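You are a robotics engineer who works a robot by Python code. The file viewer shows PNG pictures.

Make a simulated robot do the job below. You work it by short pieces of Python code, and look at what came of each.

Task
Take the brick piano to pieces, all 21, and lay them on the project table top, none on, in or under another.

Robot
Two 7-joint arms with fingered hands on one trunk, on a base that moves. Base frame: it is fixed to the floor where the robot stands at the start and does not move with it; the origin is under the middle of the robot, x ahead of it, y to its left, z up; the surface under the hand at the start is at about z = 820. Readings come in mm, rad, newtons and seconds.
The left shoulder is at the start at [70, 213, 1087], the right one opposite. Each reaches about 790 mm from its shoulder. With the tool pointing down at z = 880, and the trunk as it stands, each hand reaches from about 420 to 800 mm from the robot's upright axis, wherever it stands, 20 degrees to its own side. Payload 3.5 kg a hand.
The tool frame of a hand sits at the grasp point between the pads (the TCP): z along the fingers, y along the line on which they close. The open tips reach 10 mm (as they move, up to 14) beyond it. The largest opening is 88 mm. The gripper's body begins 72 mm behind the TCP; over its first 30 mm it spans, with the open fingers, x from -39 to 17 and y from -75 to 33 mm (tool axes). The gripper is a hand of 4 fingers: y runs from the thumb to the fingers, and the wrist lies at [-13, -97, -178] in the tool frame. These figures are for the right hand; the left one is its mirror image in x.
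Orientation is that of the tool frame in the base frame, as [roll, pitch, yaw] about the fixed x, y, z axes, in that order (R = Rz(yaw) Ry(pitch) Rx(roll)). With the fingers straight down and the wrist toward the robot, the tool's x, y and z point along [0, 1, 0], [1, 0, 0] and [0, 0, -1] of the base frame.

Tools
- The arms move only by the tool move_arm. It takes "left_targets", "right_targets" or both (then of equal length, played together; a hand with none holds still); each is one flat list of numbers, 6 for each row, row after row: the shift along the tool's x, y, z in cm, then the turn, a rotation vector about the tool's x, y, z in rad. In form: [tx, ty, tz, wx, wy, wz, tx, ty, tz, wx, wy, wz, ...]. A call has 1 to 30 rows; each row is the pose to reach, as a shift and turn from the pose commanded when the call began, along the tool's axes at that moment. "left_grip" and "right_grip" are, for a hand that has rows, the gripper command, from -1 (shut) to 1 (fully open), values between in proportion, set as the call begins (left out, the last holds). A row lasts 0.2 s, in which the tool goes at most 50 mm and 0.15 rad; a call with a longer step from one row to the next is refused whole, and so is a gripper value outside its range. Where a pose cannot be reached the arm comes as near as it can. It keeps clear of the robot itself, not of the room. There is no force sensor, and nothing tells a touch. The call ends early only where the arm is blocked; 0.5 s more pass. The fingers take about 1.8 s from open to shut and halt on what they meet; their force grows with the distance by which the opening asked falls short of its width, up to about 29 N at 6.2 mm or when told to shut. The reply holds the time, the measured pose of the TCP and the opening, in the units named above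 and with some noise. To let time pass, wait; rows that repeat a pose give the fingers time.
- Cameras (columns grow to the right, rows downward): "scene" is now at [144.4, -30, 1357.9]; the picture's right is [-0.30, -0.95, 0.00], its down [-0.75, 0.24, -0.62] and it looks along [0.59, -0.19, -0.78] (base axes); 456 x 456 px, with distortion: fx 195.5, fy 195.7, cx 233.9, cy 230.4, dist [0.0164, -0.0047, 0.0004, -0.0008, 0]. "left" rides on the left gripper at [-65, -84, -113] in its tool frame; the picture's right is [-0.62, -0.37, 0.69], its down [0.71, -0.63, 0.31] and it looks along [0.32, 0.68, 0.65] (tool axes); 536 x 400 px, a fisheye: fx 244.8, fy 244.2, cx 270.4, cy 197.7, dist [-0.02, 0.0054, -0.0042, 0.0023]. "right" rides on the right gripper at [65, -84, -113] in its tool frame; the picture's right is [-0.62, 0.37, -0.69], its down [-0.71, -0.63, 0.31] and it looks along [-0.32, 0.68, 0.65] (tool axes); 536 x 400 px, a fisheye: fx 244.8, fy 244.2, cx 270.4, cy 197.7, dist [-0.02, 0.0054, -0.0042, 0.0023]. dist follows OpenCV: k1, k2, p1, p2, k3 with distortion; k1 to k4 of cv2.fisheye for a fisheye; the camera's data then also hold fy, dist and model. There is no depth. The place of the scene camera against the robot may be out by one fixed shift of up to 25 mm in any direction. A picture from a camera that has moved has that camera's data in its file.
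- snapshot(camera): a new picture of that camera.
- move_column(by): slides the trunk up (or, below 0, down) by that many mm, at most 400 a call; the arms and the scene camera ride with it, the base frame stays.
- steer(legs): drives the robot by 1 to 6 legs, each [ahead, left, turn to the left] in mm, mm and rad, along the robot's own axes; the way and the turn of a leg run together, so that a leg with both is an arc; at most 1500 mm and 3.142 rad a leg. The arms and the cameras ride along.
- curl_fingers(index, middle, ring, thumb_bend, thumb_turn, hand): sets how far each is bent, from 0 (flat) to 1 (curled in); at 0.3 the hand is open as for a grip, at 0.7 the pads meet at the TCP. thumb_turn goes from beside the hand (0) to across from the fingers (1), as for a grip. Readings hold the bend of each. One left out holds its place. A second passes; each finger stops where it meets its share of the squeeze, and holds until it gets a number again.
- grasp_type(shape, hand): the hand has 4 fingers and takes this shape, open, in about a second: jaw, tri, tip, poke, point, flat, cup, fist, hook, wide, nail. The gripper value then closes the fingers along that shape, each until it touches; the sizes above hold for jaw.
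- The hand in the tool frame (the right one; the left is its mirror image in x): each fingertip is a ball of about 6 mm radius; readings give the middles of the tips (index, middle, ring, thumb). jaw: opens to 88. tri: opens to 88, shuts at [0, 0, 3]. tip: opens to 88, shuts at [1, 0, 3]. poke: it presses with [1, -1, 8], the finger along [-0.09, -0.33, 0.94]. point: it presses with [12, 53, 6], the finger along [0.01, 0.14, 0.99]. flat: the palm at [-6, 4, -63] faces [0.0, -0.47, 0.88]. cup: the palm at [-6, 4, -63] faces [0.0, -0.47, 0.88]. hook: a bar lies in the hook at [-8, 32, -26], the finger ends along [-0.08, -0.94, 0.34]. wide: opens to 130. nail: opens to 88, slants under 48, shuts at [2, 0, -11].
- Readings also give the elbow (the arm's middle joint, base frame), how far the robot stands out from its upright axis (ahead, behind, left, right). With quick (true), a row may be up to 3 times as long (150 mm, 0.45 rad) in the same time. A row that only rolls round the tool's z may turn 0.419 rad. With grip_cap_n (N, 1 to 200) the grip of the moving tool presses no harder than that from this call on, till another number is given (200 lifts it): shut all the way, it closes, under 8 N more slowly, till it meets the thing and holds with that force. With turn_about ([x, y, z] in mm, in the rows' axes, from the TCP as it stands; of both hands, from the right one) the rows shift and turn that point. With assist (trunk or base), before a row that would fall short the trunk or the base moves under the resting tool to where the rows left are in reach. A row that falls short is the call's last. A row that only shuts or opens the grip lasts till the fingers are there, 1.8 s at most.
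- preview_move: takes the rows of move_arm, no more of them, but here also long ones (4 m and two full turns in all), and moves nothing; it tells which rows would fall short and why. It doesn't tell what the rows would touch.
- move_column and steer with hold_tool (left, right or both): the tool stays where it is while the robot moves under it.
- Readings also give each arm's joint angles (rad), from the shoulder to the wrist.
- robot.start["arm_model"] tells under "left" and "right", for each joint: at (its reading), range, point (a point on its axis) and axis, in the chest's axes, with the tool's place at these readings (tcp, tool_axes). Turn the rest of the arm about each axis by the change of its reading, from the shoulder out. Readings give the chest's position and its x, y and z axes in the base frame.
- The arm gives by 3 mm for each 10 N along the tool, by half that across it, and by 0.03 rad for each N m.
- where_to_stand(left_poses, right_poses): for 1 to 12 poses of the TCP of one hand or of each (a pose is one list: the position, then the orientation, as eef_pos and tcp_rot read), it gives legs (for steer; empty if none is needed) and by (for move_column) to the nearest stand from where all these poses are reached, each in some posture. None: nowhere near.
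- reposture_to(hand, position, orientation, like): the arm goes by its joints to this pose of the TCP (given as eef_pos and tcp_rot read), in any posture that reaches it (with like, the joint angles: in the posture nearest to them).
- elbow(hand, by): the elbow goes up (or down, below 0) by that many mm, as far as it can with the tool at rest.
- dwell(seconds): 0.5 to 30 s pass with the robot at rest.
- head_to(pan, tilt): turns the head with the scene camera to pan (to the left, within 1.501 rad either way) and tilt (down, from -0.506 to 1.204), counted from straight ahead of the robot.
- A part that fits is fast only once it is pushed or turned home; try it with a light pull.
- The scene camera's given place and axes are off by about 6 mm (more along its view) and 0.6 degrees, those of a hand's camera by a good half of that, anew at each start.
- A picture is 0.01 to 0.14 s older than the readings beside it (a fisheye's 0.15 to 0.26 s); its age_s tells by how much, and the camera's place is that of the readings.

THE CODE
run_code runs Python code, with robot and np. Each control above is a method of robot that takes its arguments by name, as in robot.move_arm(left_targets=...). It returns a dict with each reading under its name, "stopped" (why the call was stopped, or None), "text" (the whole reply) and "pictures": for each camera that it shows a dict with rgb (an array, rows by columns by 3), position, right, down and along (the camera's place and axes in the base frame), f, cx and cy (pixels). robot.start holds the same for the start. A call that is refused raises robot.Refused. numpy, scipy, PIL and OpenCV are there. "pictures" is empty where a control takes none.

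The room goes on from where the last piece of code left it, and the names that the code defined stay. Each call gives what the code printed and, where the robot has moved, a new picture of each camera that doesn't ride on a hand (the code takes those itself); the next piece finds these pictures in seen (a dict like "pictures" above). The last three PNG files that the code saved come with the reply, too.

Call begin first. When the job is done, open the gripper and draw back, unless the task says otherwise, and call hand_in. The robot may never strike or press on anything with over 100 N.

Request:
begin()

```text
The code runs in /workdir/runs/start0.
time_s: 0.0
left_eef_pos: [574.2, 75.0, 1116.6]
left_tcp_rot: [-3.138, -0.001, 1.57]
left_opening: 87.5
left_shape: jaw
left_bend: [0.3, 0.3, 0.3, 0.3, 0.97]
left_fingertips: [[-5.7, 48.8, 2.3], [8.6, 50.2, 3.1], [23.3, 50.5, -0.6], [-0.7, -50.3, 0.7]]
left_joint angles: [2.639, 0.08, 0.728, 1.408, 0.826, -0.534, -0.22]
left_elbow: [229.6, 219.5, 1336.1]
right_eef_pos: [423.9, -402.2, 1013.4]
right_tcp_rot: [-3.14, 0.001, 1.572]
right_opening: 87.7
right_shape: jaw
right_bend: [0.3, 0.3, 0.3, 0.3, 0.97]
right_fingertips: [[4.8, 49.4, 1.5], [-9.3, 50.3, 2.9], [-23.3, 50.4, -0.8], [0.5, -50.5, 2.1]]
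right_joint angles: [2.686, -0.059, -1.077, 2.072, -0.955, -0.204, -0.387]
right_elbow: [209.5, -218.8, 1346.4]
trunk travel left (down, up): [-650.0, 190.0]
robot x, y, heading: [-0.2, 1.4, -0.001]
stands out: [638.0, 265.0, 287.0, 462.0]
chest position: [3.3, -0.7, 1086.4]
chest axes: [[1.0, 0.0, -0.0028], [0.0, 1.0, 0.0008], [0.0028, -0.0008, 1.0]]
head pan, tilt: [-0.307, 0.895]
at 0 s; pictures: scene
```

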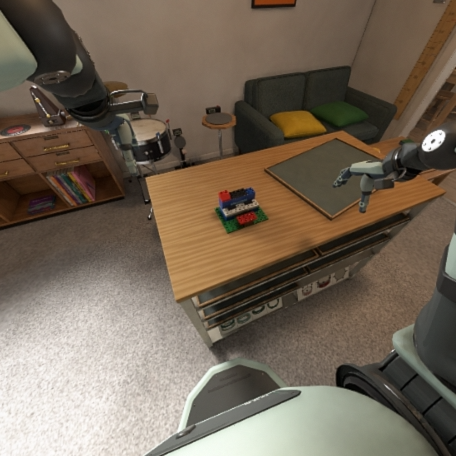

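```python
from PIL import Image
import cv2, json
print(robot.start.keys())
for k,v in robot.start.items():
    if k not in ('pictures','text'): print(k, v)
def save(p,name,scale=2,crop=None):
    im=Image.fromarray(p['rgb'])
    if crop: im=im.crop(crop)
    im=im.resize((int(im.width*scale),int(im.height*scale)),Image.LANCZOS); im.save(name)
for c in ['left','right']:
    r=robot.snapshot(camera=c)
    p=r['pictures'][c]
    print({k:v for k,v in p.items() if k!='rgb'})
    save(p,c+'.png',2)
p=robot.start['pictures']['scene']
print({k:v for k,v in p.items() if k!='rgb'})
save(p,'scene.png',8,(190,160,290,260))
```

```text
dict_keys(['stopped', 'text', 'time_s', 'left_eef_pos', 'left_tcp_rot', 'left_opening', 'left_shape', 'left_bend', 'left_fingertips', 'left_joint angles', 'left_elbow', 'right_eef_pos', 'right_tcp_rot', 'right_opening', 'right_shape', 'right_bend', 'right_fingertips', 'right_joint angles', 'right_elbow', 'trunk travel left (down, up)', 'robot x, y, heading', 'stands out', 'chest position', 'chest axes', 'head pan, tilt', 'pictures', 'arm_model'])
stopped None
time_s 0.0
left_eef_pos [574.2, 75.0, 1116.6]
left_tcp_rot [-3.138, -0.001, 1.57]
left_opening 87.5
left_shape jaw
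left_bend [0.3, 0.3, 0.3, 0.3, 0.97]
left_fingertips [[-5.7, 48.8, 2.3], [8.6, 50.2, 3.1], [23.3, 50.5, -0.6], [-0.7, -50.3, 0.7]]
left_joint angles [2.639, 0.08, 0.728, 1.408, 0.826, -0.534, -0.22]
left_elbow [229.6, 219.5, 1336.1]
right_eef_pos [423.9, -402.2, 1013.4]
right_tcp_rot [-3.14, 0.001, 1.572]
right_opening 87.7
right_shape jaw
right_bend [0.3, 0.3, 0.3, 0.3, 0.97]
right_fingertips [[4.8, 49.4, 1.5], [-9.3, 50.3, 2.9], [-23.3, 50.4, -0.8], [0.5, -50.5, 2.1]]
right_joint angles [2.686, -0.059, -1.077, 2.072, -0.955, -0.204, -0.387]
right_elbow [209.5, -218.8, 1346.4]
trunk travel left (down, up) [-650.0, 190.0]
robot x, y, heading [-0.2, 1.4, -0.001]
stands out [638.0, 265.0, 287.0, 462.0]
chest position [3.3, -0.7, 1086.4]
chest axes [[1.0, 0.0, -0.0028], [0.0, 1.0, 0.0008], [0.0028, -0.0008, 1.0]]
head pan, tilt [-0.307, 0.895]
arm_model {'left': {'at': [2.63964, 0.08116, 0.7285, 1.40813, 0.82502, -0.5339, -0.21974], 'range': [[-1.15192, 2.96706], [-0.40143, 2.56563], [-2.56563, 2.56563], [0.03491, 2.51327], [-1.46608, 1.46608], [-2.00713, 2.00713], [-3.00197, 3.00197]], 'point': [[66.9, 146.3, 0.2], [66.9, 213.8, 0.2], [109.2, 221.0, 77.6], [227.4, 218.7, 249.4], [403.9, 81.9, 239.6], [470.2, 89.9, 211.8], [503.5, 89.9, 168.0]], 'axis': [[0.0, -1.0, 0.0008], [-0.878, 0.0004, 0.4788], [-0.4772, -0.0818, -0.875], [0.5555, 0.7434, -0.3724], [0.3606, 0.1882, 0.9135], [0.1734, -0.9759, 0.1326], [-0.6054, 0.0006, 0.7959]], 'slides': [False, False, False, False, False, False, False], 'tcp': [567.9, 77.2, 34.4], 'tool_axes': [[0.0001, 1.0, -0.0007], [1.0, -0.0001, 0.0045], [0.0045, -0.0007, -1.0]]}, 'right': {'at': [2.68641, -0.06021, -1.07774, 2.07171, -0.95452, -0.2049, -0.38711], 'range': [[-1.15192, 2.96706], [-0.40143, 2.56563], [-2.56563, 2.56563], [0.03491,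 2.51327], [-1.46608, 1.46608], [-2.00713, 2.00713], [-3.00197, 3.00197]], 'point': [[66.9, -144.5, 0.5], [66.9, -212.0, 0.5], [105.6, -206.6, 80.0], [208.7, -219.5, 260.9], [266.8, -407.6, 155.1], [320.5, -413.2, 107.0], [353.8, -413.2, 63.2]], 'axis': [[0.0, -1.0, 0.0008], [0.8994, -0.0004, -0.437], [0.4362, 0.0608, 0.8978], [0.7799, 0.4721, -0.411], [-0.5982, 0.369, -0.7113], [-0.3005, -0.9262, -0.2278], [0.6056, -0.0008, -0.7958]], 'slides': [False, False, False, False, False, False, False], 'tcp': [418.2, -400.7, -70.4], 'tool_axes': [[0.0001, 1.0, -0.0009], [1.0, -0.0001, 0.0047], [0.0047, -0.0009, -1.0]]}}
{'position': array([ 491.5,   11.1, 1228.8]), 'right': array([-0.368 , -0.6196, -0.6934]), 'down': array([-0.63  ,  0.7146, -0.3042]), 'along': array([ 0.6838,  0.3248, -0.6533]), 'f': 244.8, 'cx': 270.4, 'cy': 197.7, 'fy': 244.2, 'dist': array([-0.02  ,  0.0054, -0.0042,  0.0023]), 'model': 'fisheye', 'age_s': 0.18}
{'position': array([ 340.2, -337.4, 1126.3]), 'right': array([ 0.3675, -0.6207,  0.6925]), 'down': array([-0.6303, -0.7137, -0.3053]), 'along': array([ 0.6838, -0.3243, -0.6537]), 'f': 244.8, 'cx': 270.4, 'cy': 197.7, 'fy': 244.2, 'dist': array([-0.02  ,  0.0054, -0.0042,  0.0023]), 'model': 'fisheye', 'age_s': 0.226}
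{'position': array([ 144.4,  -30. , 1357.9]), 'right': array([-3.032e-01, -9.529e-01,  1.000e-04]), 'down': array([-0.7454,  0.2371, -0.623 ]), 'along': array([ 0.5937, -0.1889, -0.7822]), 'f': 195.5, 'cx': 233.9, 'cy': 230.4, 'fy': 195.7, 'dist': array([ 0.0164, -0.0047,  0.0004, -0.0008,  0.    ]), 'model': 'radial', 'age_s': 0.039}
at 0 s; pictures: left.png, right.png, scene.png
```

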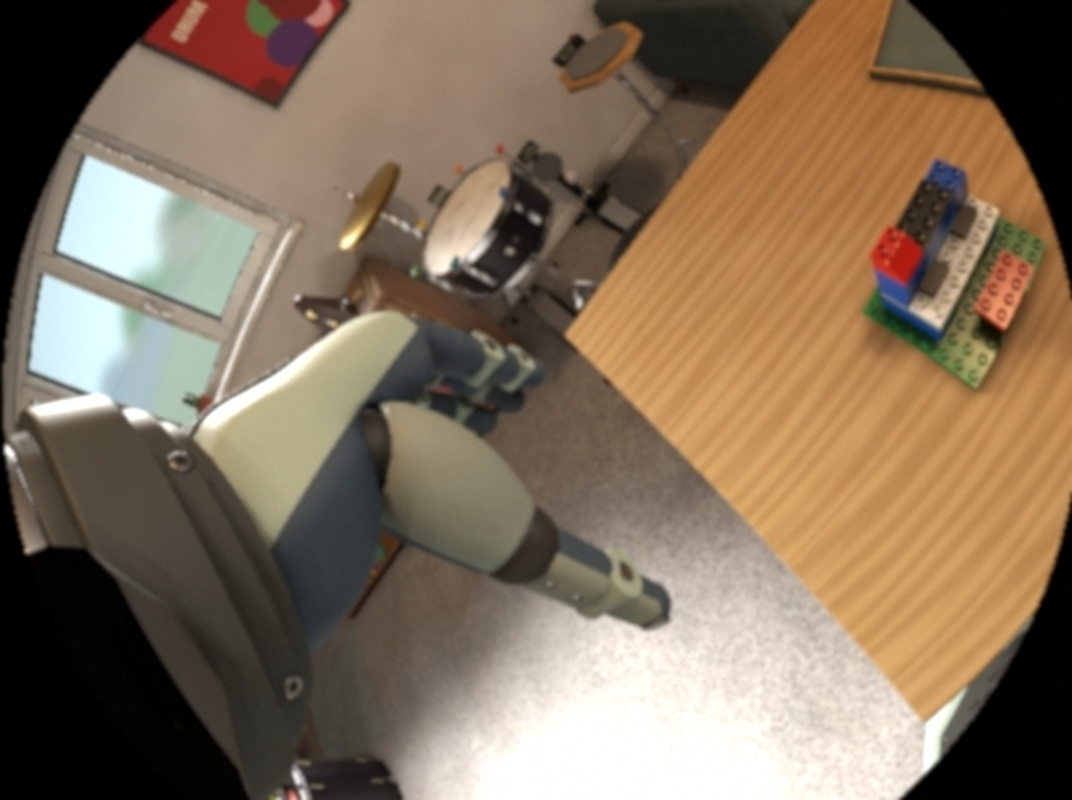

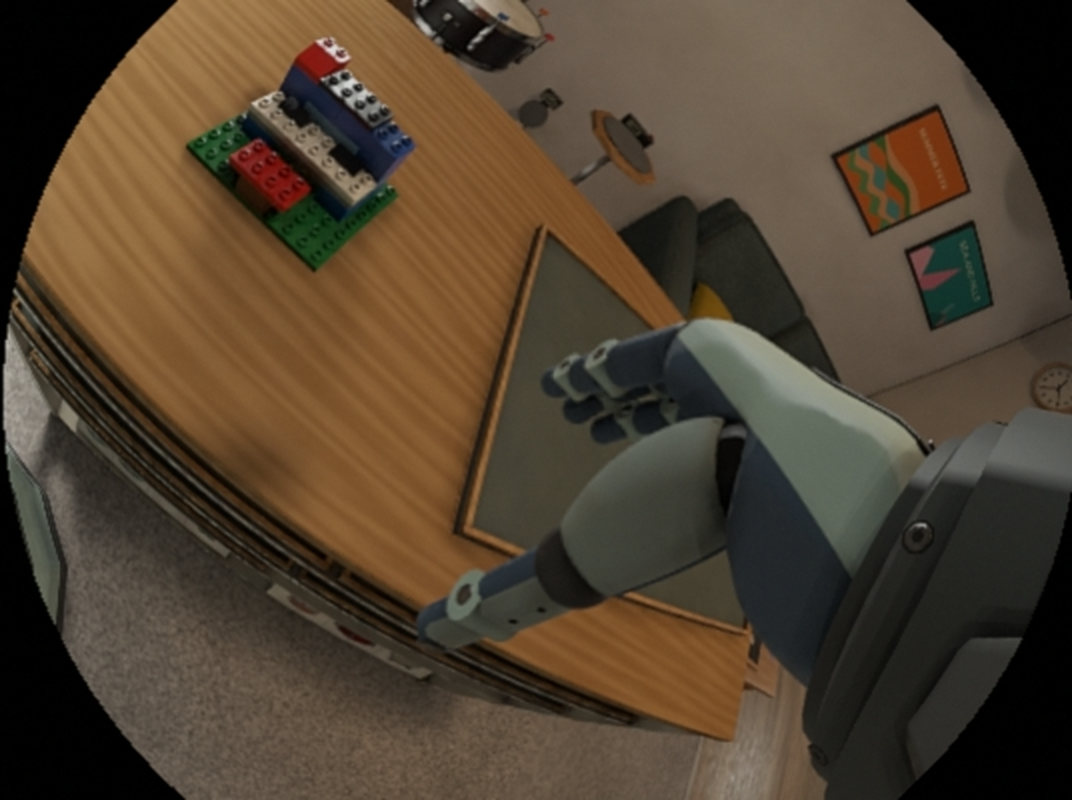

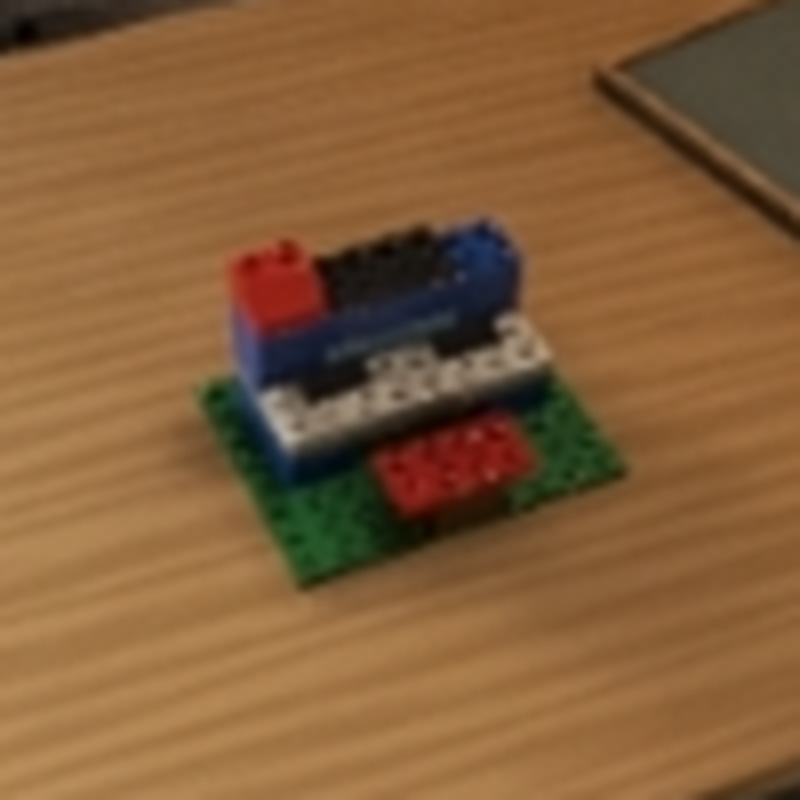

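```python
from scipy.spatial.transform import Rotation as Rot
import time
np.set_printoptions(precision=1,suppress=True,linewidth=160)
def camR(p):
    R=np.array([p['right'],p['down'],p['along']]).T
    u,s,vt=np.linalg.svd(R); return u@vt
def Kmat(p): return np.array([[p['f'],0,p['cx']],[0,p.get('fy',p['f']),p['cy']],[0,0,1.]])
def ray(p,uv):
    uv=np.array(uv,float).reshape(-1,1,2)
    if p.get('model')=='fisheye': n=cv2.fisheye.undistortPoints(uv,Kmat(p),np.array(p['dist'],float))
    else: n=cv2.undistortPoints(uv,Kmat(p),np.array(p['dist'],float))
    n=n.reshape(-1,2); d=np.c_[n,np.ones(len(n))]@camR(p).T
    return d/np.linalg.norm(d,axis=1,keepdims=True)
def onz(p,uv,z):
    d=ray(p,uv); o=np.array(p['position'],float)
    return (o+d*((z-o[2])/d[:,2:3])).squeeze()
def proj(p,X):
    X=np.array(X,float).reshape(-1,3); c=(X-p['position'])@camR(p)
    if p.get('model')=='fisheye':
        r=np.hypot(c[:,0],c[:,1]); th=np.arctan2(r,c[:,2]); k=p['dist']
        td=th*(1+k[0]*th**2+k[1]*th**4+k[2]*th**6+k[3]*th**8); s=td/np.maximum(r,1e-9)
        return np.c_[p['f']*c[:,0]*s+p['cx'],p['fy']*c[:,1]*s+p['cy']]
    return cv2.projectPoints(c,np.zeros(3),np.zeros(3),Kmat(p),np.array(p['dist'],float))[0].reshape(-1,2)
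def tri(obs):
    A=np.zeros((3,3));b=np.zeros(3)
    for p,uv in obs:
        d=ray(p,uv)[0];M=np.eye(3)-np.outer(d,d);A+=M;b+=M@p['position']
    X=np.linalg.solve(A,b)
    return X,[np.round(proj(p,X)[0]-uv,1) for p,uv in obs]
S0=robot.start['pictures']['scene']
L0=robot.snapshot(camera='left')['pictures']['left'];R0=robot.snapshot(camera='right')['pictures']['right']
print('table',onz(S0,[(146,178),(176,299),(444,192),(343,130)],820))
print('tray',onz(S0,[(264,168),(331,219),(337,137)],830))
print('plate',onz(S0,[(190+195/8,160+390/8),(190+300/8,160+585/8),(190+630/8,160+470/8)],826))
print(onz(R0,[(188/2,146/2),(315/2,266/2),(398/2,192/2)],826))
print(onz(L0,[(865/2,311/2),(977/2,387/2),(1045/2,242/2)],826))
print(tri([(R0,(188/2,146/2)),(L0,(977/2,387/2)),(S0,(190+300/8,160+585/8))]))
print(tri([(R0,(315/2,266/2)),(L0,(1045/2,242/2)),(S0,(190+630/8,160+470/8))]))
save(R0,'r.png',7,(80,10,220,145));save(L0,'l.png',7,(410,65,536,205))
```

```text
table [[  954.6   122.    820. ]
 [  371.9    64.    820. ]
 [  483.1 -1046.5   820. ]
 [ 1077.3 -1001.2   820. ]]
tray [[ 853.7 -401.7  830. ]
 [ 488.9 -507.6  830. ]
 [1000.1 -899.9  830. ]]
plate [[ 671.1 -119.5  826. ]
 [ 543.4 -133.9  826. ]
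 [ 561.3 -296.2  826. ]]
[[ 541.8 -120.3  826. ]
 [ 562.7 -270.4  826. ]
 [ 689.  -254.6  826. ]]
[[ 675.  -101.3  826. ]
 [ 552.8 -115.4  826. ]
 [ 572.2 -270.   826. ]]
(array([ 547.2, -123.2,  823.3]), [array([3.2, 1.1]), array([ 4.9, -0.8]), array([-3.3,  0.4])])
(array([ 564.5, -279. ,  826.5]), [array([4.5, 3.4]), array([ 5.2, -1.1]), array([-4.7,  0.4])])
at 0 s; pictures: r.png, l.png
```

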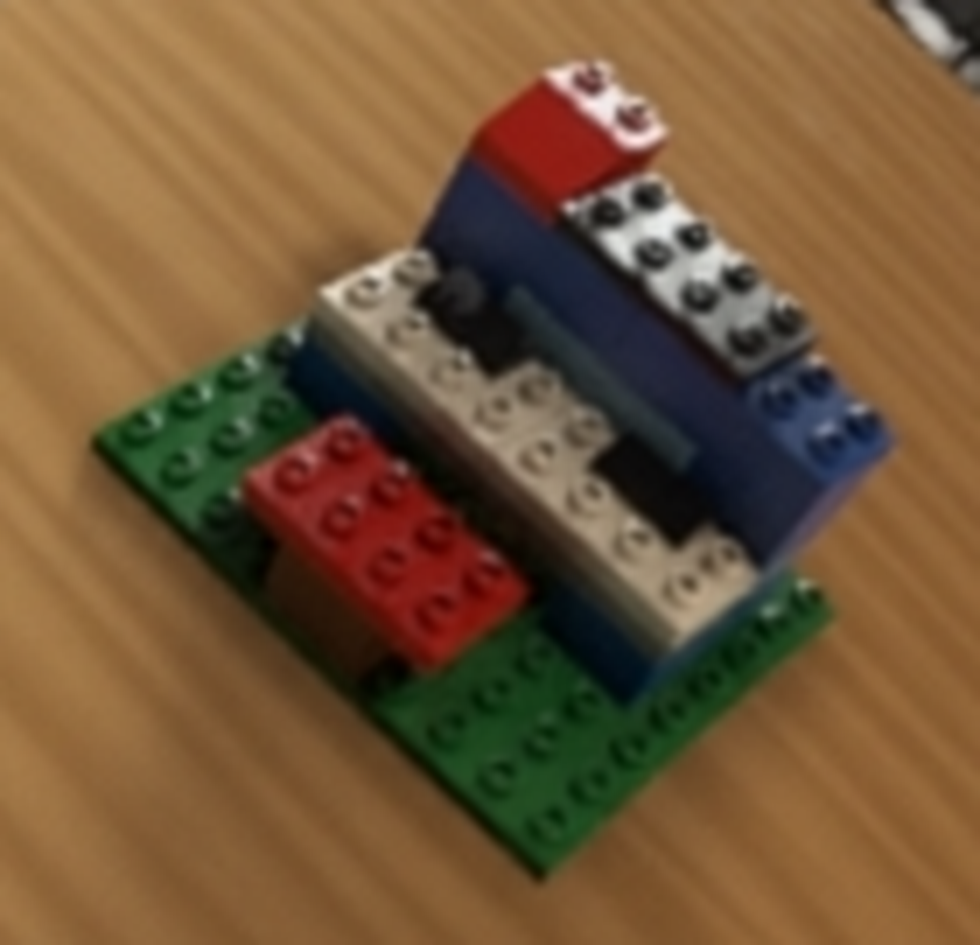

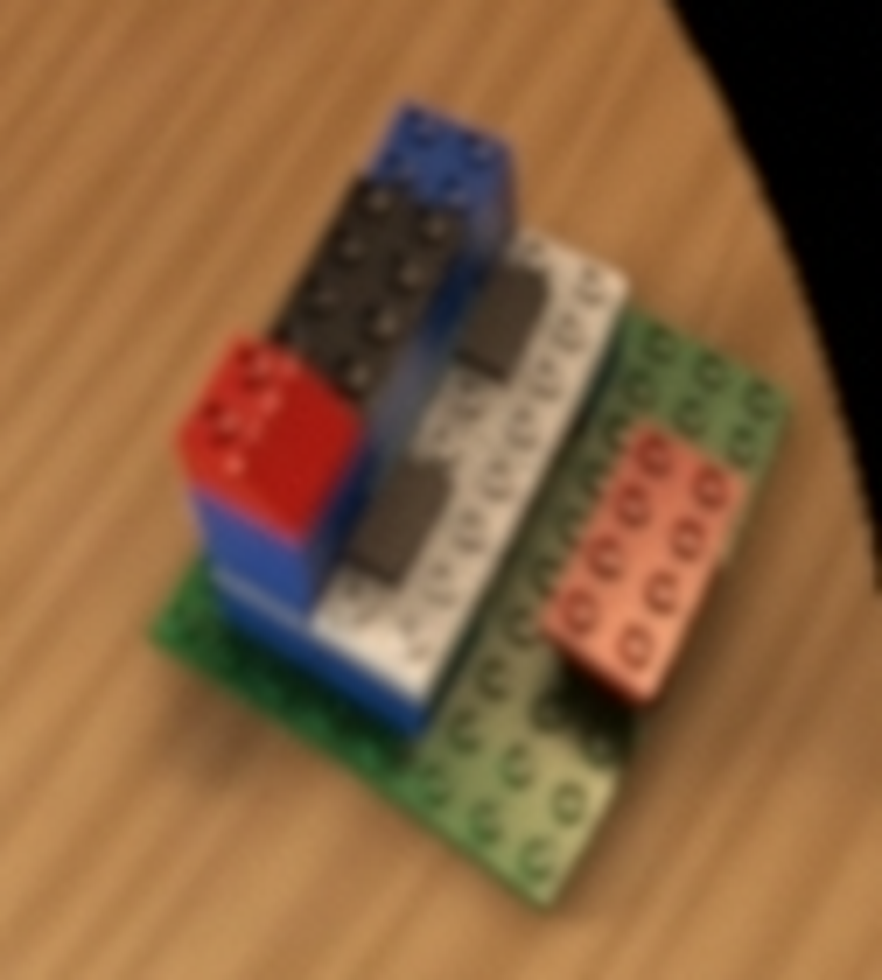

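```python
ST=dict(robot.start)
def upd(r):
    global ST
    for k,v in r.items():
        if k!='pictures': ST[k]=v
    return r
def meas(h): return np.array(ST[h+'_eef_pos'],float), Rot.from_euler('xyz',ST[h+'_tcp_rot']).as_matrix()
CMD={h:meas(h) for h in ('left','right')}
def sync(h): CMD[h]=meas(h)
RD=np.array([[0,1,0],[1,0,0],[0,0,-1.]]).T
def Rz(d): return Rot.from_euler('z',d,degrees=True).as_matrix()
def Rx(d): return Rot.from_euler('x',d,degrees=True).as_matrix()
def Ry(d): return Rot.from_euler('y',d,degrees=True).as_matrix()
def rows_for(h,wps,step=40,astep=0.13):
    p0,R0_=CMD[h]; rows=[]; pp,Rp=p0,R0_
    for p,R in wps:
        p=np.array(p,float)
        rv=Rot.from_matrix(Rp.T@R).as_rotvec()
        n=max(1,int(np.ceil(max(np.linalg.norm(p-pp)/step,np.linalg.norm(rv)/astep)-1e-6)))
        for i in range(1,n+1):
            rows.append((pp+(p-pp)*i/n,Rp@Rot.from_rotvec(rv*i/n).as_matrix()))
        pp,Rp=p,R
    return rows
def flat(h,rows):
    p0,R0_=CMD[h]; out=[]
    for p,R in rows: out+=list(R0_.T@(p-p0)/10)+list(Rot.from_matrix(R0_.T@R).as_rotvec())
    return [float(x) for x in out]
def err(h):
    p,R=meas(h);pc,Rc=CMD[h]
    return p-pc, np.degrees(Rot.from_matrix(R@Rc.T).as_rotvec())
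def path(h,wps,step=40,astep=0.13,grip=None,cap=None,hold=0,v=True,**kw):
    rows=rows_for(h,wps,step,astep); rows+= [rows[-1]]*hold
    while rows:
        ch,rows=rows[:30],rows[30:]
        a={h+'_targets':flat(h,ch)}
        if grip is not None: a[h+'_grip']=float(grip)
        if cap is not None: a['grip_cap_n']=cap
        r=upd(robot.move_arm(**a,**kw)); CMD[h]=ch[-1]
        if r['stopped']:
            print('STOPPED',r['stopped']); print(r['text'][:400]); sync(h); raise RuntimeError('stopped')
    if v:
        e=err(h); print(h,'at',np.array(ST[h+'_eef_pos']),'err',e[0],e[1],'open',ST[h+'_opening'],'t',ST['time_s'])
    return r
def go(h,p=None,R=None,**kw):
    return path(h,[(CMD[h][0] if p is None else p, CMD[h][1] if R is None else R)],**kw)
def rel(h,d,**kw): return go(h,CMD[h][0]+np.array(d,float),**kw)
def prev(h,wps):
    r=robot.preview_move(**{h+'_targets':flat(h,[(np.array(p,float),R) for p,R in wps])}); return r['text']
def snap(c):
    r=robot.snapshot(camera=c); upd(r); return r['pictures'][c]
print(prev('right',[((560,-280,960),RD)]))
r=go('right',(560,-280,980),RD)
print(r['text'])
R1=snap('right');save(R1,'r.png',2)
```

```text
every row is in reach
right fingertips at the last pose, as now bent (base frame): [[608.0, -275.0, 959.0], [609.0, -289.0, 958.0], [609.0, -303.0, 961.0], [509.0, -279.0, 960.0]]
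right at [ 559.7 -280.8  979.9] err [-0.3 -0.8 -0.1] [-0.   0.1  0.1] open 87.7 t 2.1
time_s: 2.1
left_eef_pos: [573.8, 76.9, 1117.8]
left_tcp_rot: [-3.138, -0.001, 1.57]
left_opening: 87.5
left_shape: jaw
left_bend: [0.3, 0.3, 0.3, 0.3, 0.97]
left_fingertips: [[-5.7, 48.8, 2.3], [8.6, 50.2, 3.1], [23.3, 50.5, -0.6], [-0.7, -50.3, 0.7]]
left_joint angles: [2.641, 0.082, 0.73, 1.412, 0.826, -0.532, -0.218]
left_elbow: [229.6, 219.5, 1336.1]
right_eef_pos: [559.7, -280.8, 979.9]
right_tcp_rot: [-3.14, 0.0, 1.572]
right_opening: 87.7
right_shape: jaw
right_bend: [0.3, 0.3, 0.3, 0.3, 0.97]
right_fingertips: [[4.8, 49.4, 1.5], [-9.3, 50.3, 2.9], [-23.3, 50.4, -0.8], [0.5, -50.5, 2.1]]
right_joint angles: [2.525, -0.229, -0.623, 1.803, -0.663, -0.119, 0.091]
right_elbow: [257.8, -161.1, 1313.7]
right joints allow a turn about the tool's z of: [0.175, -1.396]
trunk travel left (down, up): [-650.0, 190.0]
robot x, y, heading: [-0.2, 1.4, -0.001]
stands out: [638.0, 265.0, 288.0, 339.0]
chest position: [2.7, -0.4, 1087.6]
chest axes: [[1.0, 0.0, -0.0034], [0.0, 1.0, 0.0003], [0.0034, -0.0003, 1.0]]
head pan, tilt: [-0.307, 0.895]
at 2 s; pictures: scene, r.png
```

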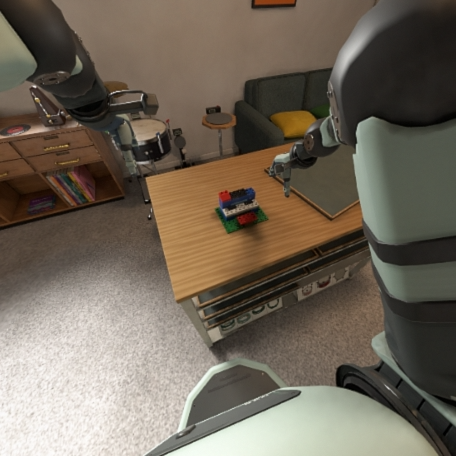

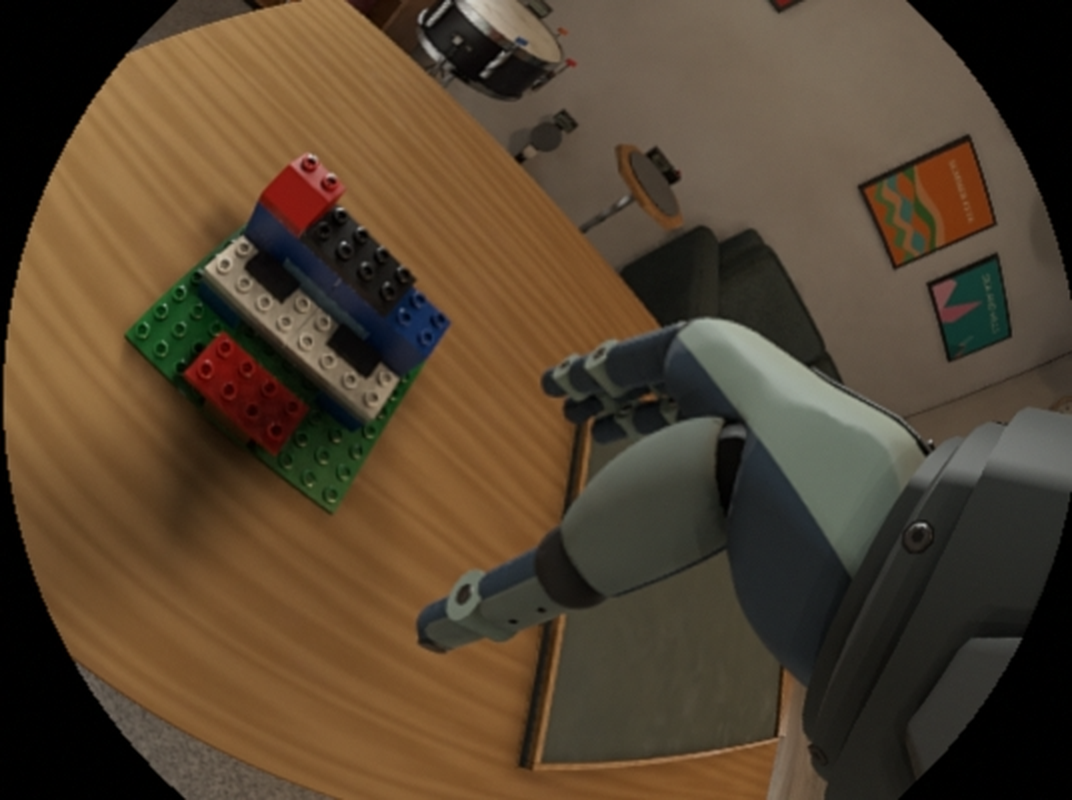

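```python
def snapn(c,n=4):
    ps=[snap(c) for i in range(n)]
    p=dict(ps[-1]); p['rgb']=np.mean([q['rgb'].astype(np.float32) for q in ps],0)
    for k in ('position','right','down','along'): p[k]=np.mean([q[k] for q in ps],0)
    return p
def vcam(p,X,w=200,size=900,up=(0,0,1),asp=1.0):
    o=np.array(p['position'],float);a=np.array(X,float)-o;d=np.linalg.norm(a);a/=d
    r=np.cross(a,up);r/=np.linalg.norm(r);dn=np.cross(a,r);f=size*d/w
    H=int(size*asp)
    u,v=np.meshgrid(np.arange(size)-size/2,np.arange(H)-H/2)
    D=a+u[...,None]/f*r+v[...,None]/f*dn
    if p.get('model')=='fisheye': m=proj(p,o+100*D.reshape(-1,3)).reshape(H,size,2).astype(np.float32)
    else:
        c=D.reshape(-1,3)@camR(p);x=c[:,0]/c[:,2];y=c[:,1]/c[:,2];k=p['dist'];r2=x*x+y*y;s=1+k[0]*r2+k[1]*r2*r2
        m=np.c_[p['f']*(x*s+2*k[2]*x*y+k[3]*(r2+2*x*x))+p['cx'],p['fy']*(y*s+k[2]*(r2+2*y*y)+2*k[3]*x*y)+p['cy']].reshape(H,size,2).astype(np.float32)
    im=cv2.remap(np.asarray(p['rgb'],np.float32),m[...,0],m[...,1],cv2.INTER_CUBIC)
    return dict(rgb=im,position=o,right=r,down=dn,along=a,f=f,fy=f,cx=size/2,cy=H/2,dist=np.zeros(5),model='pin')
def tone(im,g=0.7):
    return (255*np.clip(np.asarray(im,np.float32)/255,0,1)**g).astype(np.uint8)
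def sv(v,name,g=0.7): Image.fromarray(tone(v['rgb'],g)).save(name)
PC=np.array([617,-192,850.])
R1=snapn('right');sv(vcam(R1,PC,210),'a.png')
go('right',(570,-330,900),RD)
R2=snapn('right');sv(vcam(R2,PC,210),'b.png')
print(R2['position'])
```

```text
right at [ 568.9 -331.   900.6] err [-1.1 -1.   0.6] [-0.   0.1  0.1] open 87.7 t 3.7
[ 486.9 -265.8 1014.8]
at 4 s; pictures: scene, a.png, b.png
```

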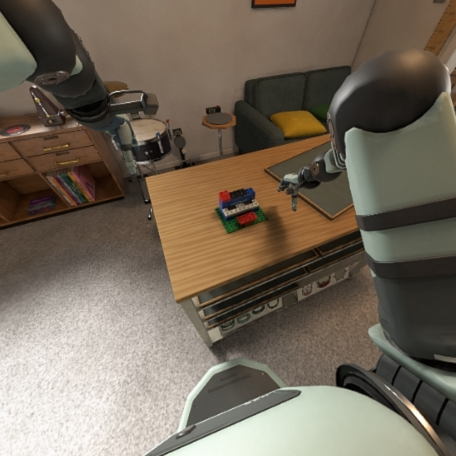

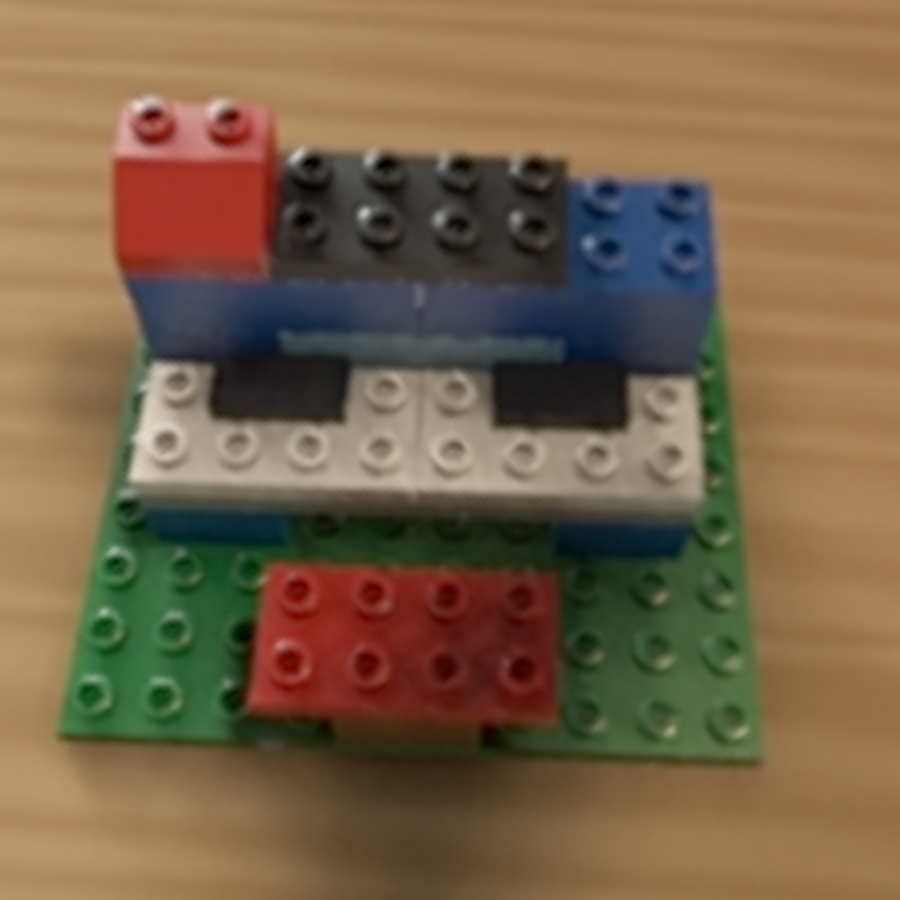

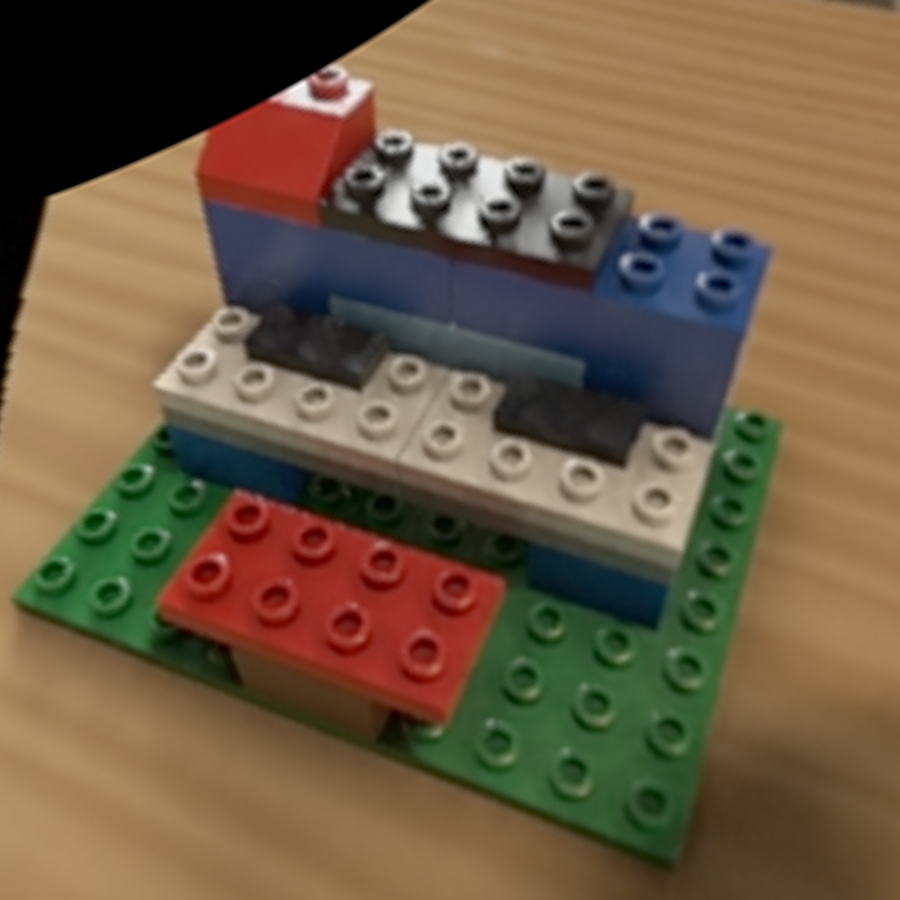

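```python
go('right',(520,-330,1000),RD)
r=upd(robot.steer(legs=[[0,-245,0.0],[0,0,0.12]]))
print(r['text'])
sync('left');sync('right')
r=upd(robot.head_to(pan=0.0,tilt=0.85))
```

```text
right at [ 517.8 -329.7 1001.8] err [-2.2  0.3  1.8] [-0.1  0.1  0.1] open 87.7 t 4.8
time_s: 7.4
left_eef_pos: [560.7, -100.0, 1118.5]
left_tcp_rot: [-3.14, -0.002, 1.691]
left_opening: 87.5
left_shape: jaw
left_bend: [0.3, 0.3, 0.3, 0.3, 0.97]
left_fingertips: [[-5.7, 48.8, 2.3], [8.6, 50.2, 3.1], [23.3, 50.5, -0.6], [-0.7, -50.3, 0.7]]
left_joint angles: [2.641, 0.082, 0.73, 1.41, 0.826, -0.534, -0.218]
left_elbow: [203.0, -1.8, 1338.3]
right_eef_pos: [554.8, -508.8, 1001.7]
right_tcp_rot: [3.141, -0.002, 1.691]
right_opening: 87.7
right_shape: jaw
right_bend: [0.3, 0.3, 0.3, 0.3, 0.97]
right_fingertips: [[4.8, 49.4, 1.5], [-9.3, 50.3, 2.9], [-23.3, 50.4, -0.8], [0.5, -50.5, 2.1]]
right_joint angles: [2.618, -0.143, -0.73, 1.897, -0.726, -0.159, -0.079]
right_elbow: [254.7, -406.4, 1329.4]
trunk travel left (down, up): [-651.0, 189.0]
robot x, y, heading: [-1.2, -243.5, 0.126]
stands out: [638.0, 265.0, 287.0, 382.0]
chest position: [3.4, -245.9, 1087.5]
chest axes: [[0.9927, 0.1207, -0.003], [-0.1207, 0.9927, 0.0011], [0.0031, -0.0007, 1.0]]
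head pan, tilt: [-0.309, 0.895]
at 9 s; pictures: scene
```

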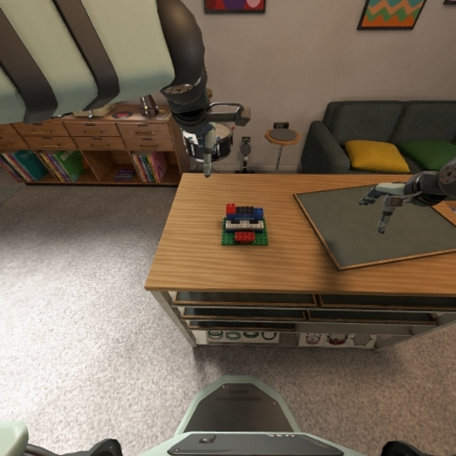

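```python
AM=robot.start['arm_model']
from scipy.optimize import least_squares
def chest():
    A=np.array(ST['chest axes']).T;u,s,vt=np.linalg.svd(A);return np.array(ST['chest position'],float),u@vt
def fk(h,q,pts=False):
    m=AM[h];R=np.eye(3);t=np.zeros(3);P=[]
    for i in range(7):
        a=np.array(m['axis'][i]);a=a/np.linalg.norm(a);p=np.array(m['point'][i])
        P.append(R@p+t)
        Ri=Rot.from_rotvec(a*(q[i]-m['at'][i])).as_matrix()
        t=R@(p-Ri@p)+t;R=R@Ri
    c,C=chest()
    T=np.array(m['tool_axes']).T
    out=(C@(R@np.array(m['tcp'])+t)+c, C@R@T)
    return out+(np.array(P)@C.T+c,) if pts else out
def ik(h,p,R,q0=None,dz=0):
    m=AM[h];lo,hi=np.array(m['range']).T
    q0=np.array(ST[h+'_joint angles']) if q0 is None else np.array(q0)
    q0=np.clip(q0,lo+.031,hi-.031)
    def f(q):
        a,B=fk(h,q);return np.r_[a+[0,0,dz]-p,300*Rot.from_matrix(B@R.T).as_rotvec(),0.3*(q-q0)]
    s=least_squares(f,q0,bounds=(lo+.03,hi-.03),max_nfev=60)
    return s.x,np.linalg.norm(s.fun[:6])
for h in ('left','right'):
    print(fk(h,ST[h+'_joint angles'])[0],ST[h+'_eef_pos'])
YAW=7.3
for yaw in range(-135,181,22):
    q,e=ik('right',np.array([620,-192,900.]),Rz(YAW+yaw)@RD)
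    print(yaw,np.round(q,2).tolist(),round(e,1))
```

```text
[ 557.4 -100.2 1119.2] [560.9, -100.2, 1117.4]
[ 551.5 -508.8 1002. ] [554.9, -508.3, 1001.7]
-135 [1.66, -0.37, -0.12, 0.16, -0.26, -1.98, 2.93] 66.4
-113 [1.98, -0.37, 0.53, 0.82, 1.44, -0.89, 1.23] 117.0
-91 [1.97, -0.37, 0.62, 0.81, 1.44, -0.64, 0.92] 89.4
-69 [1.93, -0.37, 0.73, 0.76, 1.44, -0.4, 0.59] 53.2
-47 [1.86, -0.37, 0.9, 0.61, 1.44, -0.15, 0.17] 12.1
-25 [2.18, -0.37, 0.42, 1.19, 0.72, -0.4, 0.46] 0.0
-3 [2.3, -0.37, 0.2, 1.39, 0.2, -0.26, 0.37] 0.0
19 [2.29, -0.37, -0.02, 1.4, -0.25, -0.18, 0.15] 0.0
41 [2.17, -0.37, -0.29, 1.24, -0.72, -0.18, -0.02] 0.0
63 [2.03, -0.2, -0.22, 0.95, -0.9, -0.41, -0.3] 0.0
85 [1.82, -0.0, 0.28, 0.62, -0.71, -0.99, -0.79] 0.0
107 [1.64, -0.11, 0.65, 0.2, 0.0, -1.53, -1.69] 7.6
129 [1.64, -0.14, 0.59, 0.2, 0.0, -1.69, -1.99] 35.8
151 [1.66, -0.19, 0.48, 0.2, 0.0, -1.83, -2.32] 58.2
173 [1.67, -0.26, 0.3, 0.2, 0.0, -1.94, -2.67] 72.1
at 9 s; pictures: none, as the robot has not moved
```

```python
def RY(y): return Rz(YAW+y)@RD
for p,y in [((740,-330,900),60),((770,-310,900),70)]:
    print(ik('right',np.array(p,float),RY(y)))
print(prev('right',[((700,-340,960),RY(65)),((720,-320,900),RY(65))]))
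r=path('right',[((700,-340,960),RY(65)),((720,-320,900),RY(65))])
R3=snapn('right');sv(vcam(R3,PC,230),'a.png');sv(R3,'b.png')
print(R3['position'],ST['right_joint angles'],ST['chest position'])
```

```text
(array([ 1.6,  0.1,  0.6,  0.2,  0. , -1.2, -1.2]), np.float64(22.818154619440463))
(array([ 1.6,  0.1,  0.6,  0.2,  0. , -1.2, -1.4]), np.float64(62.27468387517266))
right hand would fall short: row 2 (row 2: the arm is stretched; short by 45.0 mm and 0.0 rad; no clear posture reaches the last pose from here; it does with the base 100.0 mm ahead and 0.0 to the left; it does with the tool turned by [0.244, -0.471, 0.0] rad about the base axes; with assist the robot looks for a place from which the rows are in reach)
right fingertips at the last pose, as now bent (base frame): [[729.0, -272.0, 897.0], [743.0, -276.0, 896.0], [756.0, -280.0, 899.0], [704.0, -368.0, 898.0]]
right at [ 707.  -334.5  940. ] err [-13.  -14.5  40. ] [-0.1  0.  -0. ] open 87.6 t 11.5
[ 619.  -393.8 1052.8] [1.679, 0.131, 0.595, 0.134, -0.024, -1.344, -1.244] [3.8, -244.7, 1087.8]
at 12 s; pictures: scene, a.png, b.png
```

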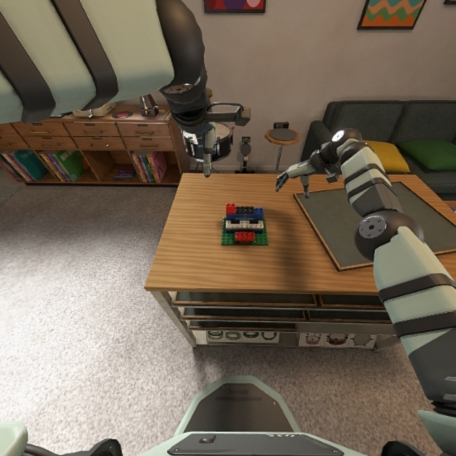

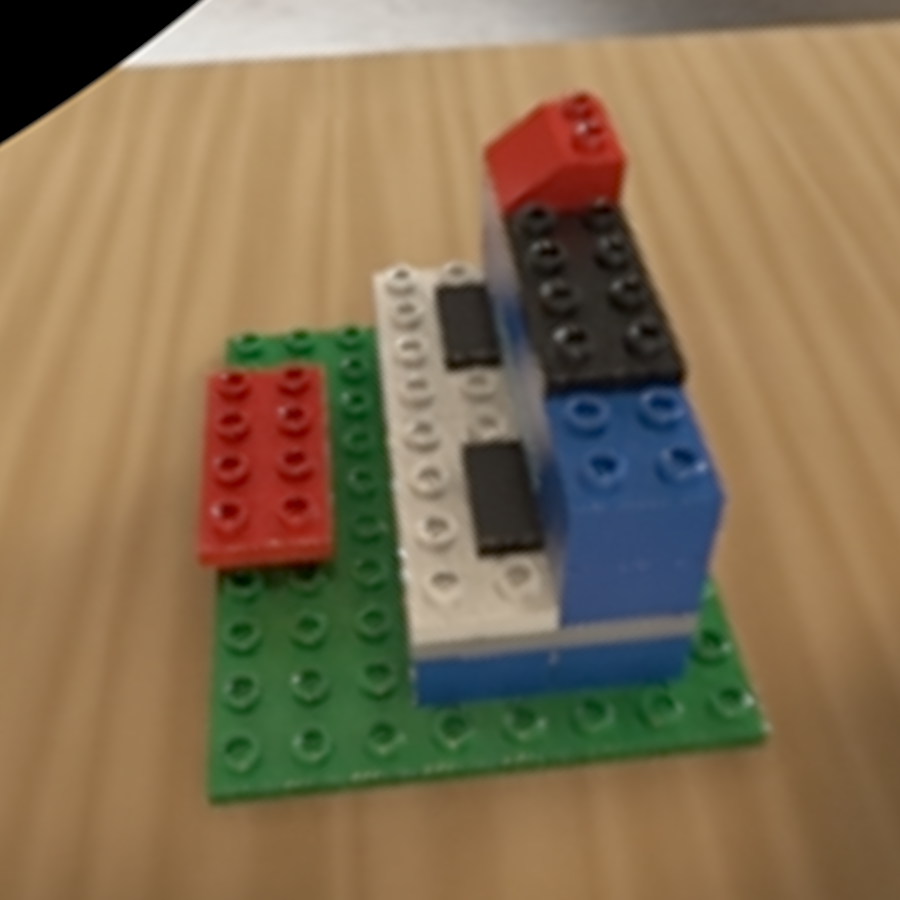

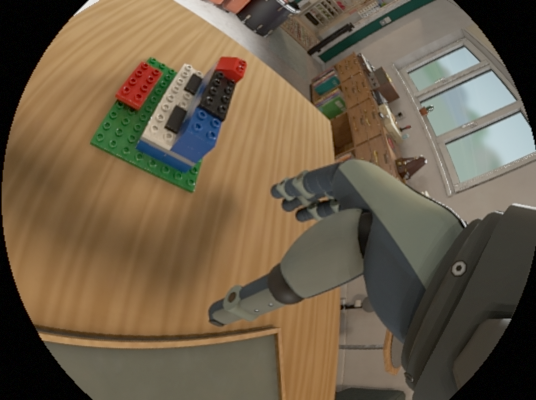

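```python
print(r['text'][:600])
sync('right')
go('right',(600,-350,980),RY(30))
def marg(h,q):
    lo,hi=np.array(AM[h]['range']).T;return np.minimum(q-lo,hi-q)
fw=Rz(YAW)@[1,0,0]
for dx in (0,40,80):
  for dz in (0,-60,60):
    out=[]
    for p,y in [((640,-192,850),0),((640,-140,900),90),((640,-240,830),90),((570,-192,850),0),((480,-300,830),0),((760,-250,830),0)]:
        q,e=ik('right',np.array(p,float)-dx*fw,RY(y),dz=dz);out.append((round(e),round(float(q[3]),1)))
    print(dx,dz,out)
print(ST['stands out'])
```

```text
time_s: 11.5
left_eef_pos: [560.5, -100.4, 1117.9]
left_tcp_rot: [-3.14, -0.002, 1.691]
left_opening: 87.5
left_shape: jaw
left_bend: [0.3, 0.3, 0.3, 0.3, 0.97]
left_fingertips: [[-5.7, 48.8, 2.3], [8.6, 50.2, 3.1], [23.3, 50.5, -0.6], [-0.7, -50.3, 0.7]]
left_joint angles: [2.642, 0.084, 0.733, 1.414, 0.831, -0.531, -0.22]
left_elbow: [202.5, -1.2, 1338.8]
right_eef_pos: [707.0, -334.5, 940.0]
right_tcp_rot: [-3.14, 0.0, 2.832]
right_opening: 87.6
right_shape: jaw
right_bend: [0.3, 0.3, 0.3, 0.3, 0.97]
right_fingertips: [[4.8, 49.4, 1.5], [-9.3, 50.3, 2.9], [-23.3, 50.4, -0.8], [0.5, -50.5, 2
right at [ 597.9 -349.8  978.5] err [-2.1  0.2 -1.5] [ 0.1 -0.2 -0.1] open 87.6 t 13.3
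0 0 [(0, 1.2), (14, 0.2), (0, 0.4), (0, 1.6), (0, 2.2), (9, 0.2)]
0 -60 [(0, 1.2), (16, 0.2), (0, 0.6), (0, 1.6), (0, 2.2), (5, 0.2)]
0 60 [(0, 1.1), (18, 0.2), (5, 0.2), (0, 1.5), (0, 2.1), (19, 0.2)]
40 0 [(0, 1.4), (0, 0.7), (0, 1.0), (0, 1.7), (0, 2.3), (0, 0.7)]
40 -60 [(0, 1.4), (0, 0.7), (0, 1.0), (0, 1.8), (0, 2.3), (0, 0.8)]
40 60 [(0, 1.4), (0, 0.7), (0, 0.9), (0, 1.7), (0, 2.2), (0, 0.6)]
80 0 [(0, 1.6), (0, 1.1), (0, 1.3), (0, 1.9), (0, 2.5), (0, 1.1)]
80 -60 [(0, 1.7), (0, 1.1), (0, 1.3), (0, 1.9), (3, 2.5), (0, 1.1)]
80 60 [(0, 1.6), (0, 1.1), (0, 1.2), (0, 1.9), (0, 2.4), (0, 1.0)]
[646.0, 265.0, 288.0, 415.0]
at 13 s; pictures: scene
```

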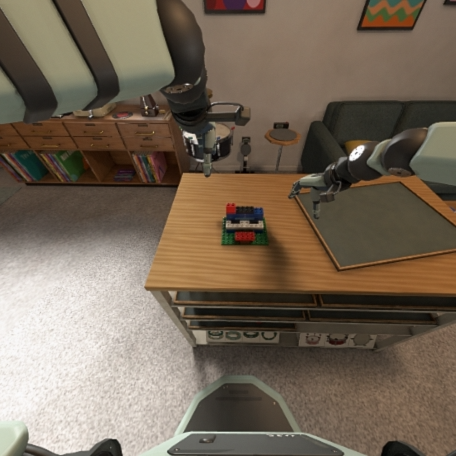

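```python
S=seen['scene']
B=np.array([-1.2,-243.5,0])
def inrob(X): return (np.array(X)-B)@Rz(7.2)
print('table front',inrob(onz(S,[(145,287),(300,292),(183,173),(330,174)],820)))
print('legs',inrob(onz(S,[(195,347),(378,349)],0)))
for z in (100,200,300): print('base front',z,inrob(onz(S,[(232,376)],z)))
save(S,'a.png',4,(120,260,350,456))
```

```text
table front [[ 407.5  256.7  820. ]
 [ 389.5 -193.8  820. ]
 [1001.5  244.3  820. ]
 [ 988.2 -476.1  820. ]]
legs [[ 405.2  232.4    0. ]
 [ 391.7 -869.5    0. ]]
base front 100 [255.5   7.1 100. ]
base front 200 [247.4   6.4 200. ]
base front 300 [239.3   5.6 300. ]
at 13 s; pictures: a.png
```

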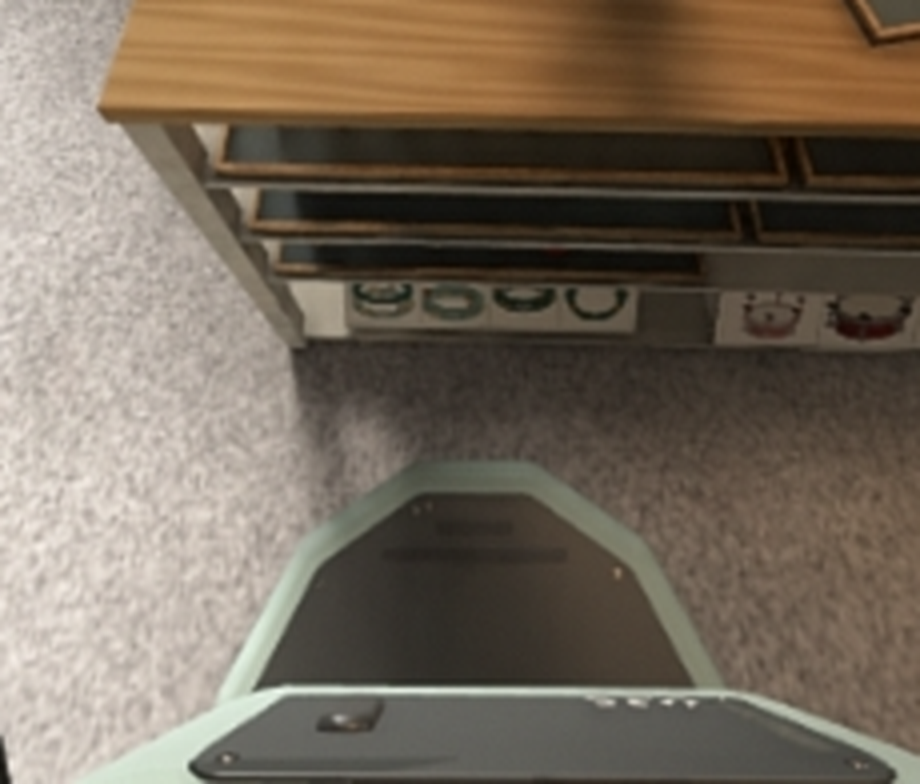

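```python
r=upd(robot.steer(legs=[[60,0,0]]));print(r['stopped'],r['robot x, y, heading']);sync('left');sync('right')
def safe(h,wps):
    t=prev(h,wps)
    if not t.startswith('every row'):
        print(t); raise RuntimeError('reach')
def tool_snap(h,n=4):
    ps=[];P=[];Q=[]
    for i in range(n):
        r=robot.snapshot(camera=h);upd(r);ps.append(r['pictures'][h]);a,b=meas(h);P.append(a);Q.append(b)
    p=dict(ps[-1]); p['rgb']=np.mean([q['rgb'].astype(np.float32) for q in ps],0)
    for k in ('position','right','down','along'): p[k]=np.mean([q[k] for q in ps],0)
    p['tcp']=np.mean(P,0);p['R']=Rot.from_matrix(Q).mean().as_matrix();p['h']=h;p['tips']=np.array(ST[h+'_fingertips'])
    p['P']=np.array(P);p['cp']=np.array([q['position'] for q in ps])
    return p
VR=[]
for p,y in [((700,-290,920),65),((620,-250,950),20),((570,-215,935),0),((600,-200,960),-30)]:
    safe('right',[(p,RY(y))])
    go('right',p,RY(y));robot.dwell(seconds=0.5)
    VR.append(tool_snap('right'))
    v=VR[-1];print(v['P'].tolist(),v['cp'].tolist(),v['R'].T@(v['position']-v['tcp']))
im=np.vstack([np.hstack([tone(vcam(v,PC,240,600)['rgb']) for v in VR[i:i+2]]) for i in (0,2)])
Image.fromarray(im).save('a.png')
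```

```text
None [61.3, -236.6, 0.118]
right at [ 701.1 -290.5  920.4] err [ 1.1 -0.5  0.4] [-0.1 -0.3  0.2] open 87.6 t 16.5
[[701.1, -290.5, 920.4], [701.1, -290.5, 920.4], [701.1, -290.5, 920.4], [701.1, -290.5, 920.4]] [[612.4, -350.3, 1032.5], [612.4, -350.3, 1032.5], [612.4, -350.3, 1032.5], [612.4, -350.3, 1032.5]] [  66.1  -83.6 -112.5]
right at [ 620.1 -249.2  949.9] err [ 0.1  0.8 -0.1] [-0.  0. -0.] open 87.6 t 18.9
[[620.1, -249.2, 949.9], [620.1, -249.2, 949.9], [620.1, -249.2, 949.9], [620.1, -249.2, 949.9]] [[516.1, -230.8, 1062.3], [516.1, -230.8, 1062.3], [516.1, -230.8, 1062.3], [516.1, -230.8, 1062.3]] [  64.   -84.1 -112.4]
right at [ 571.9 -214.8  933.9] err [ 1.9  0.2 -1.1] [-0.3 -0.2 -0.2] open 87.6 t 20.5
[[571.9, -214.8, 933.9], [571.9, -214.8, 933.9], [571.9, -214.8, 933.9], [571.9, -214.8, 933.9]] [[479.5, -160.5, 1046.9], [479.5, -160.5, 1046.9], [479.5, -160.5, 1046.9], [479.5, -160.5, 1046.9]] [  64.8  -84.6 -113.6]
right at [ 600.4 -199.   959. ] err [ 0.4  1.  -1. ] [ 0.1 -0.1  0.1] open 87.6 t 22.4
[[600.4, -199.0, 959.0], [600.4, -199.0, 959.0], [600.4, -199.0, 959.0], [600.4, -199.0, 959.0]] [[548.1, -105.9, 1073.6], [548.1, -105.9, 1073.6], [548.1, -105.9, 1073.6], [548.1, -105.9, 1073.6]] [  66.1  -83.8 -114.6]
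at 23 s; pictures: scene, a.png
```

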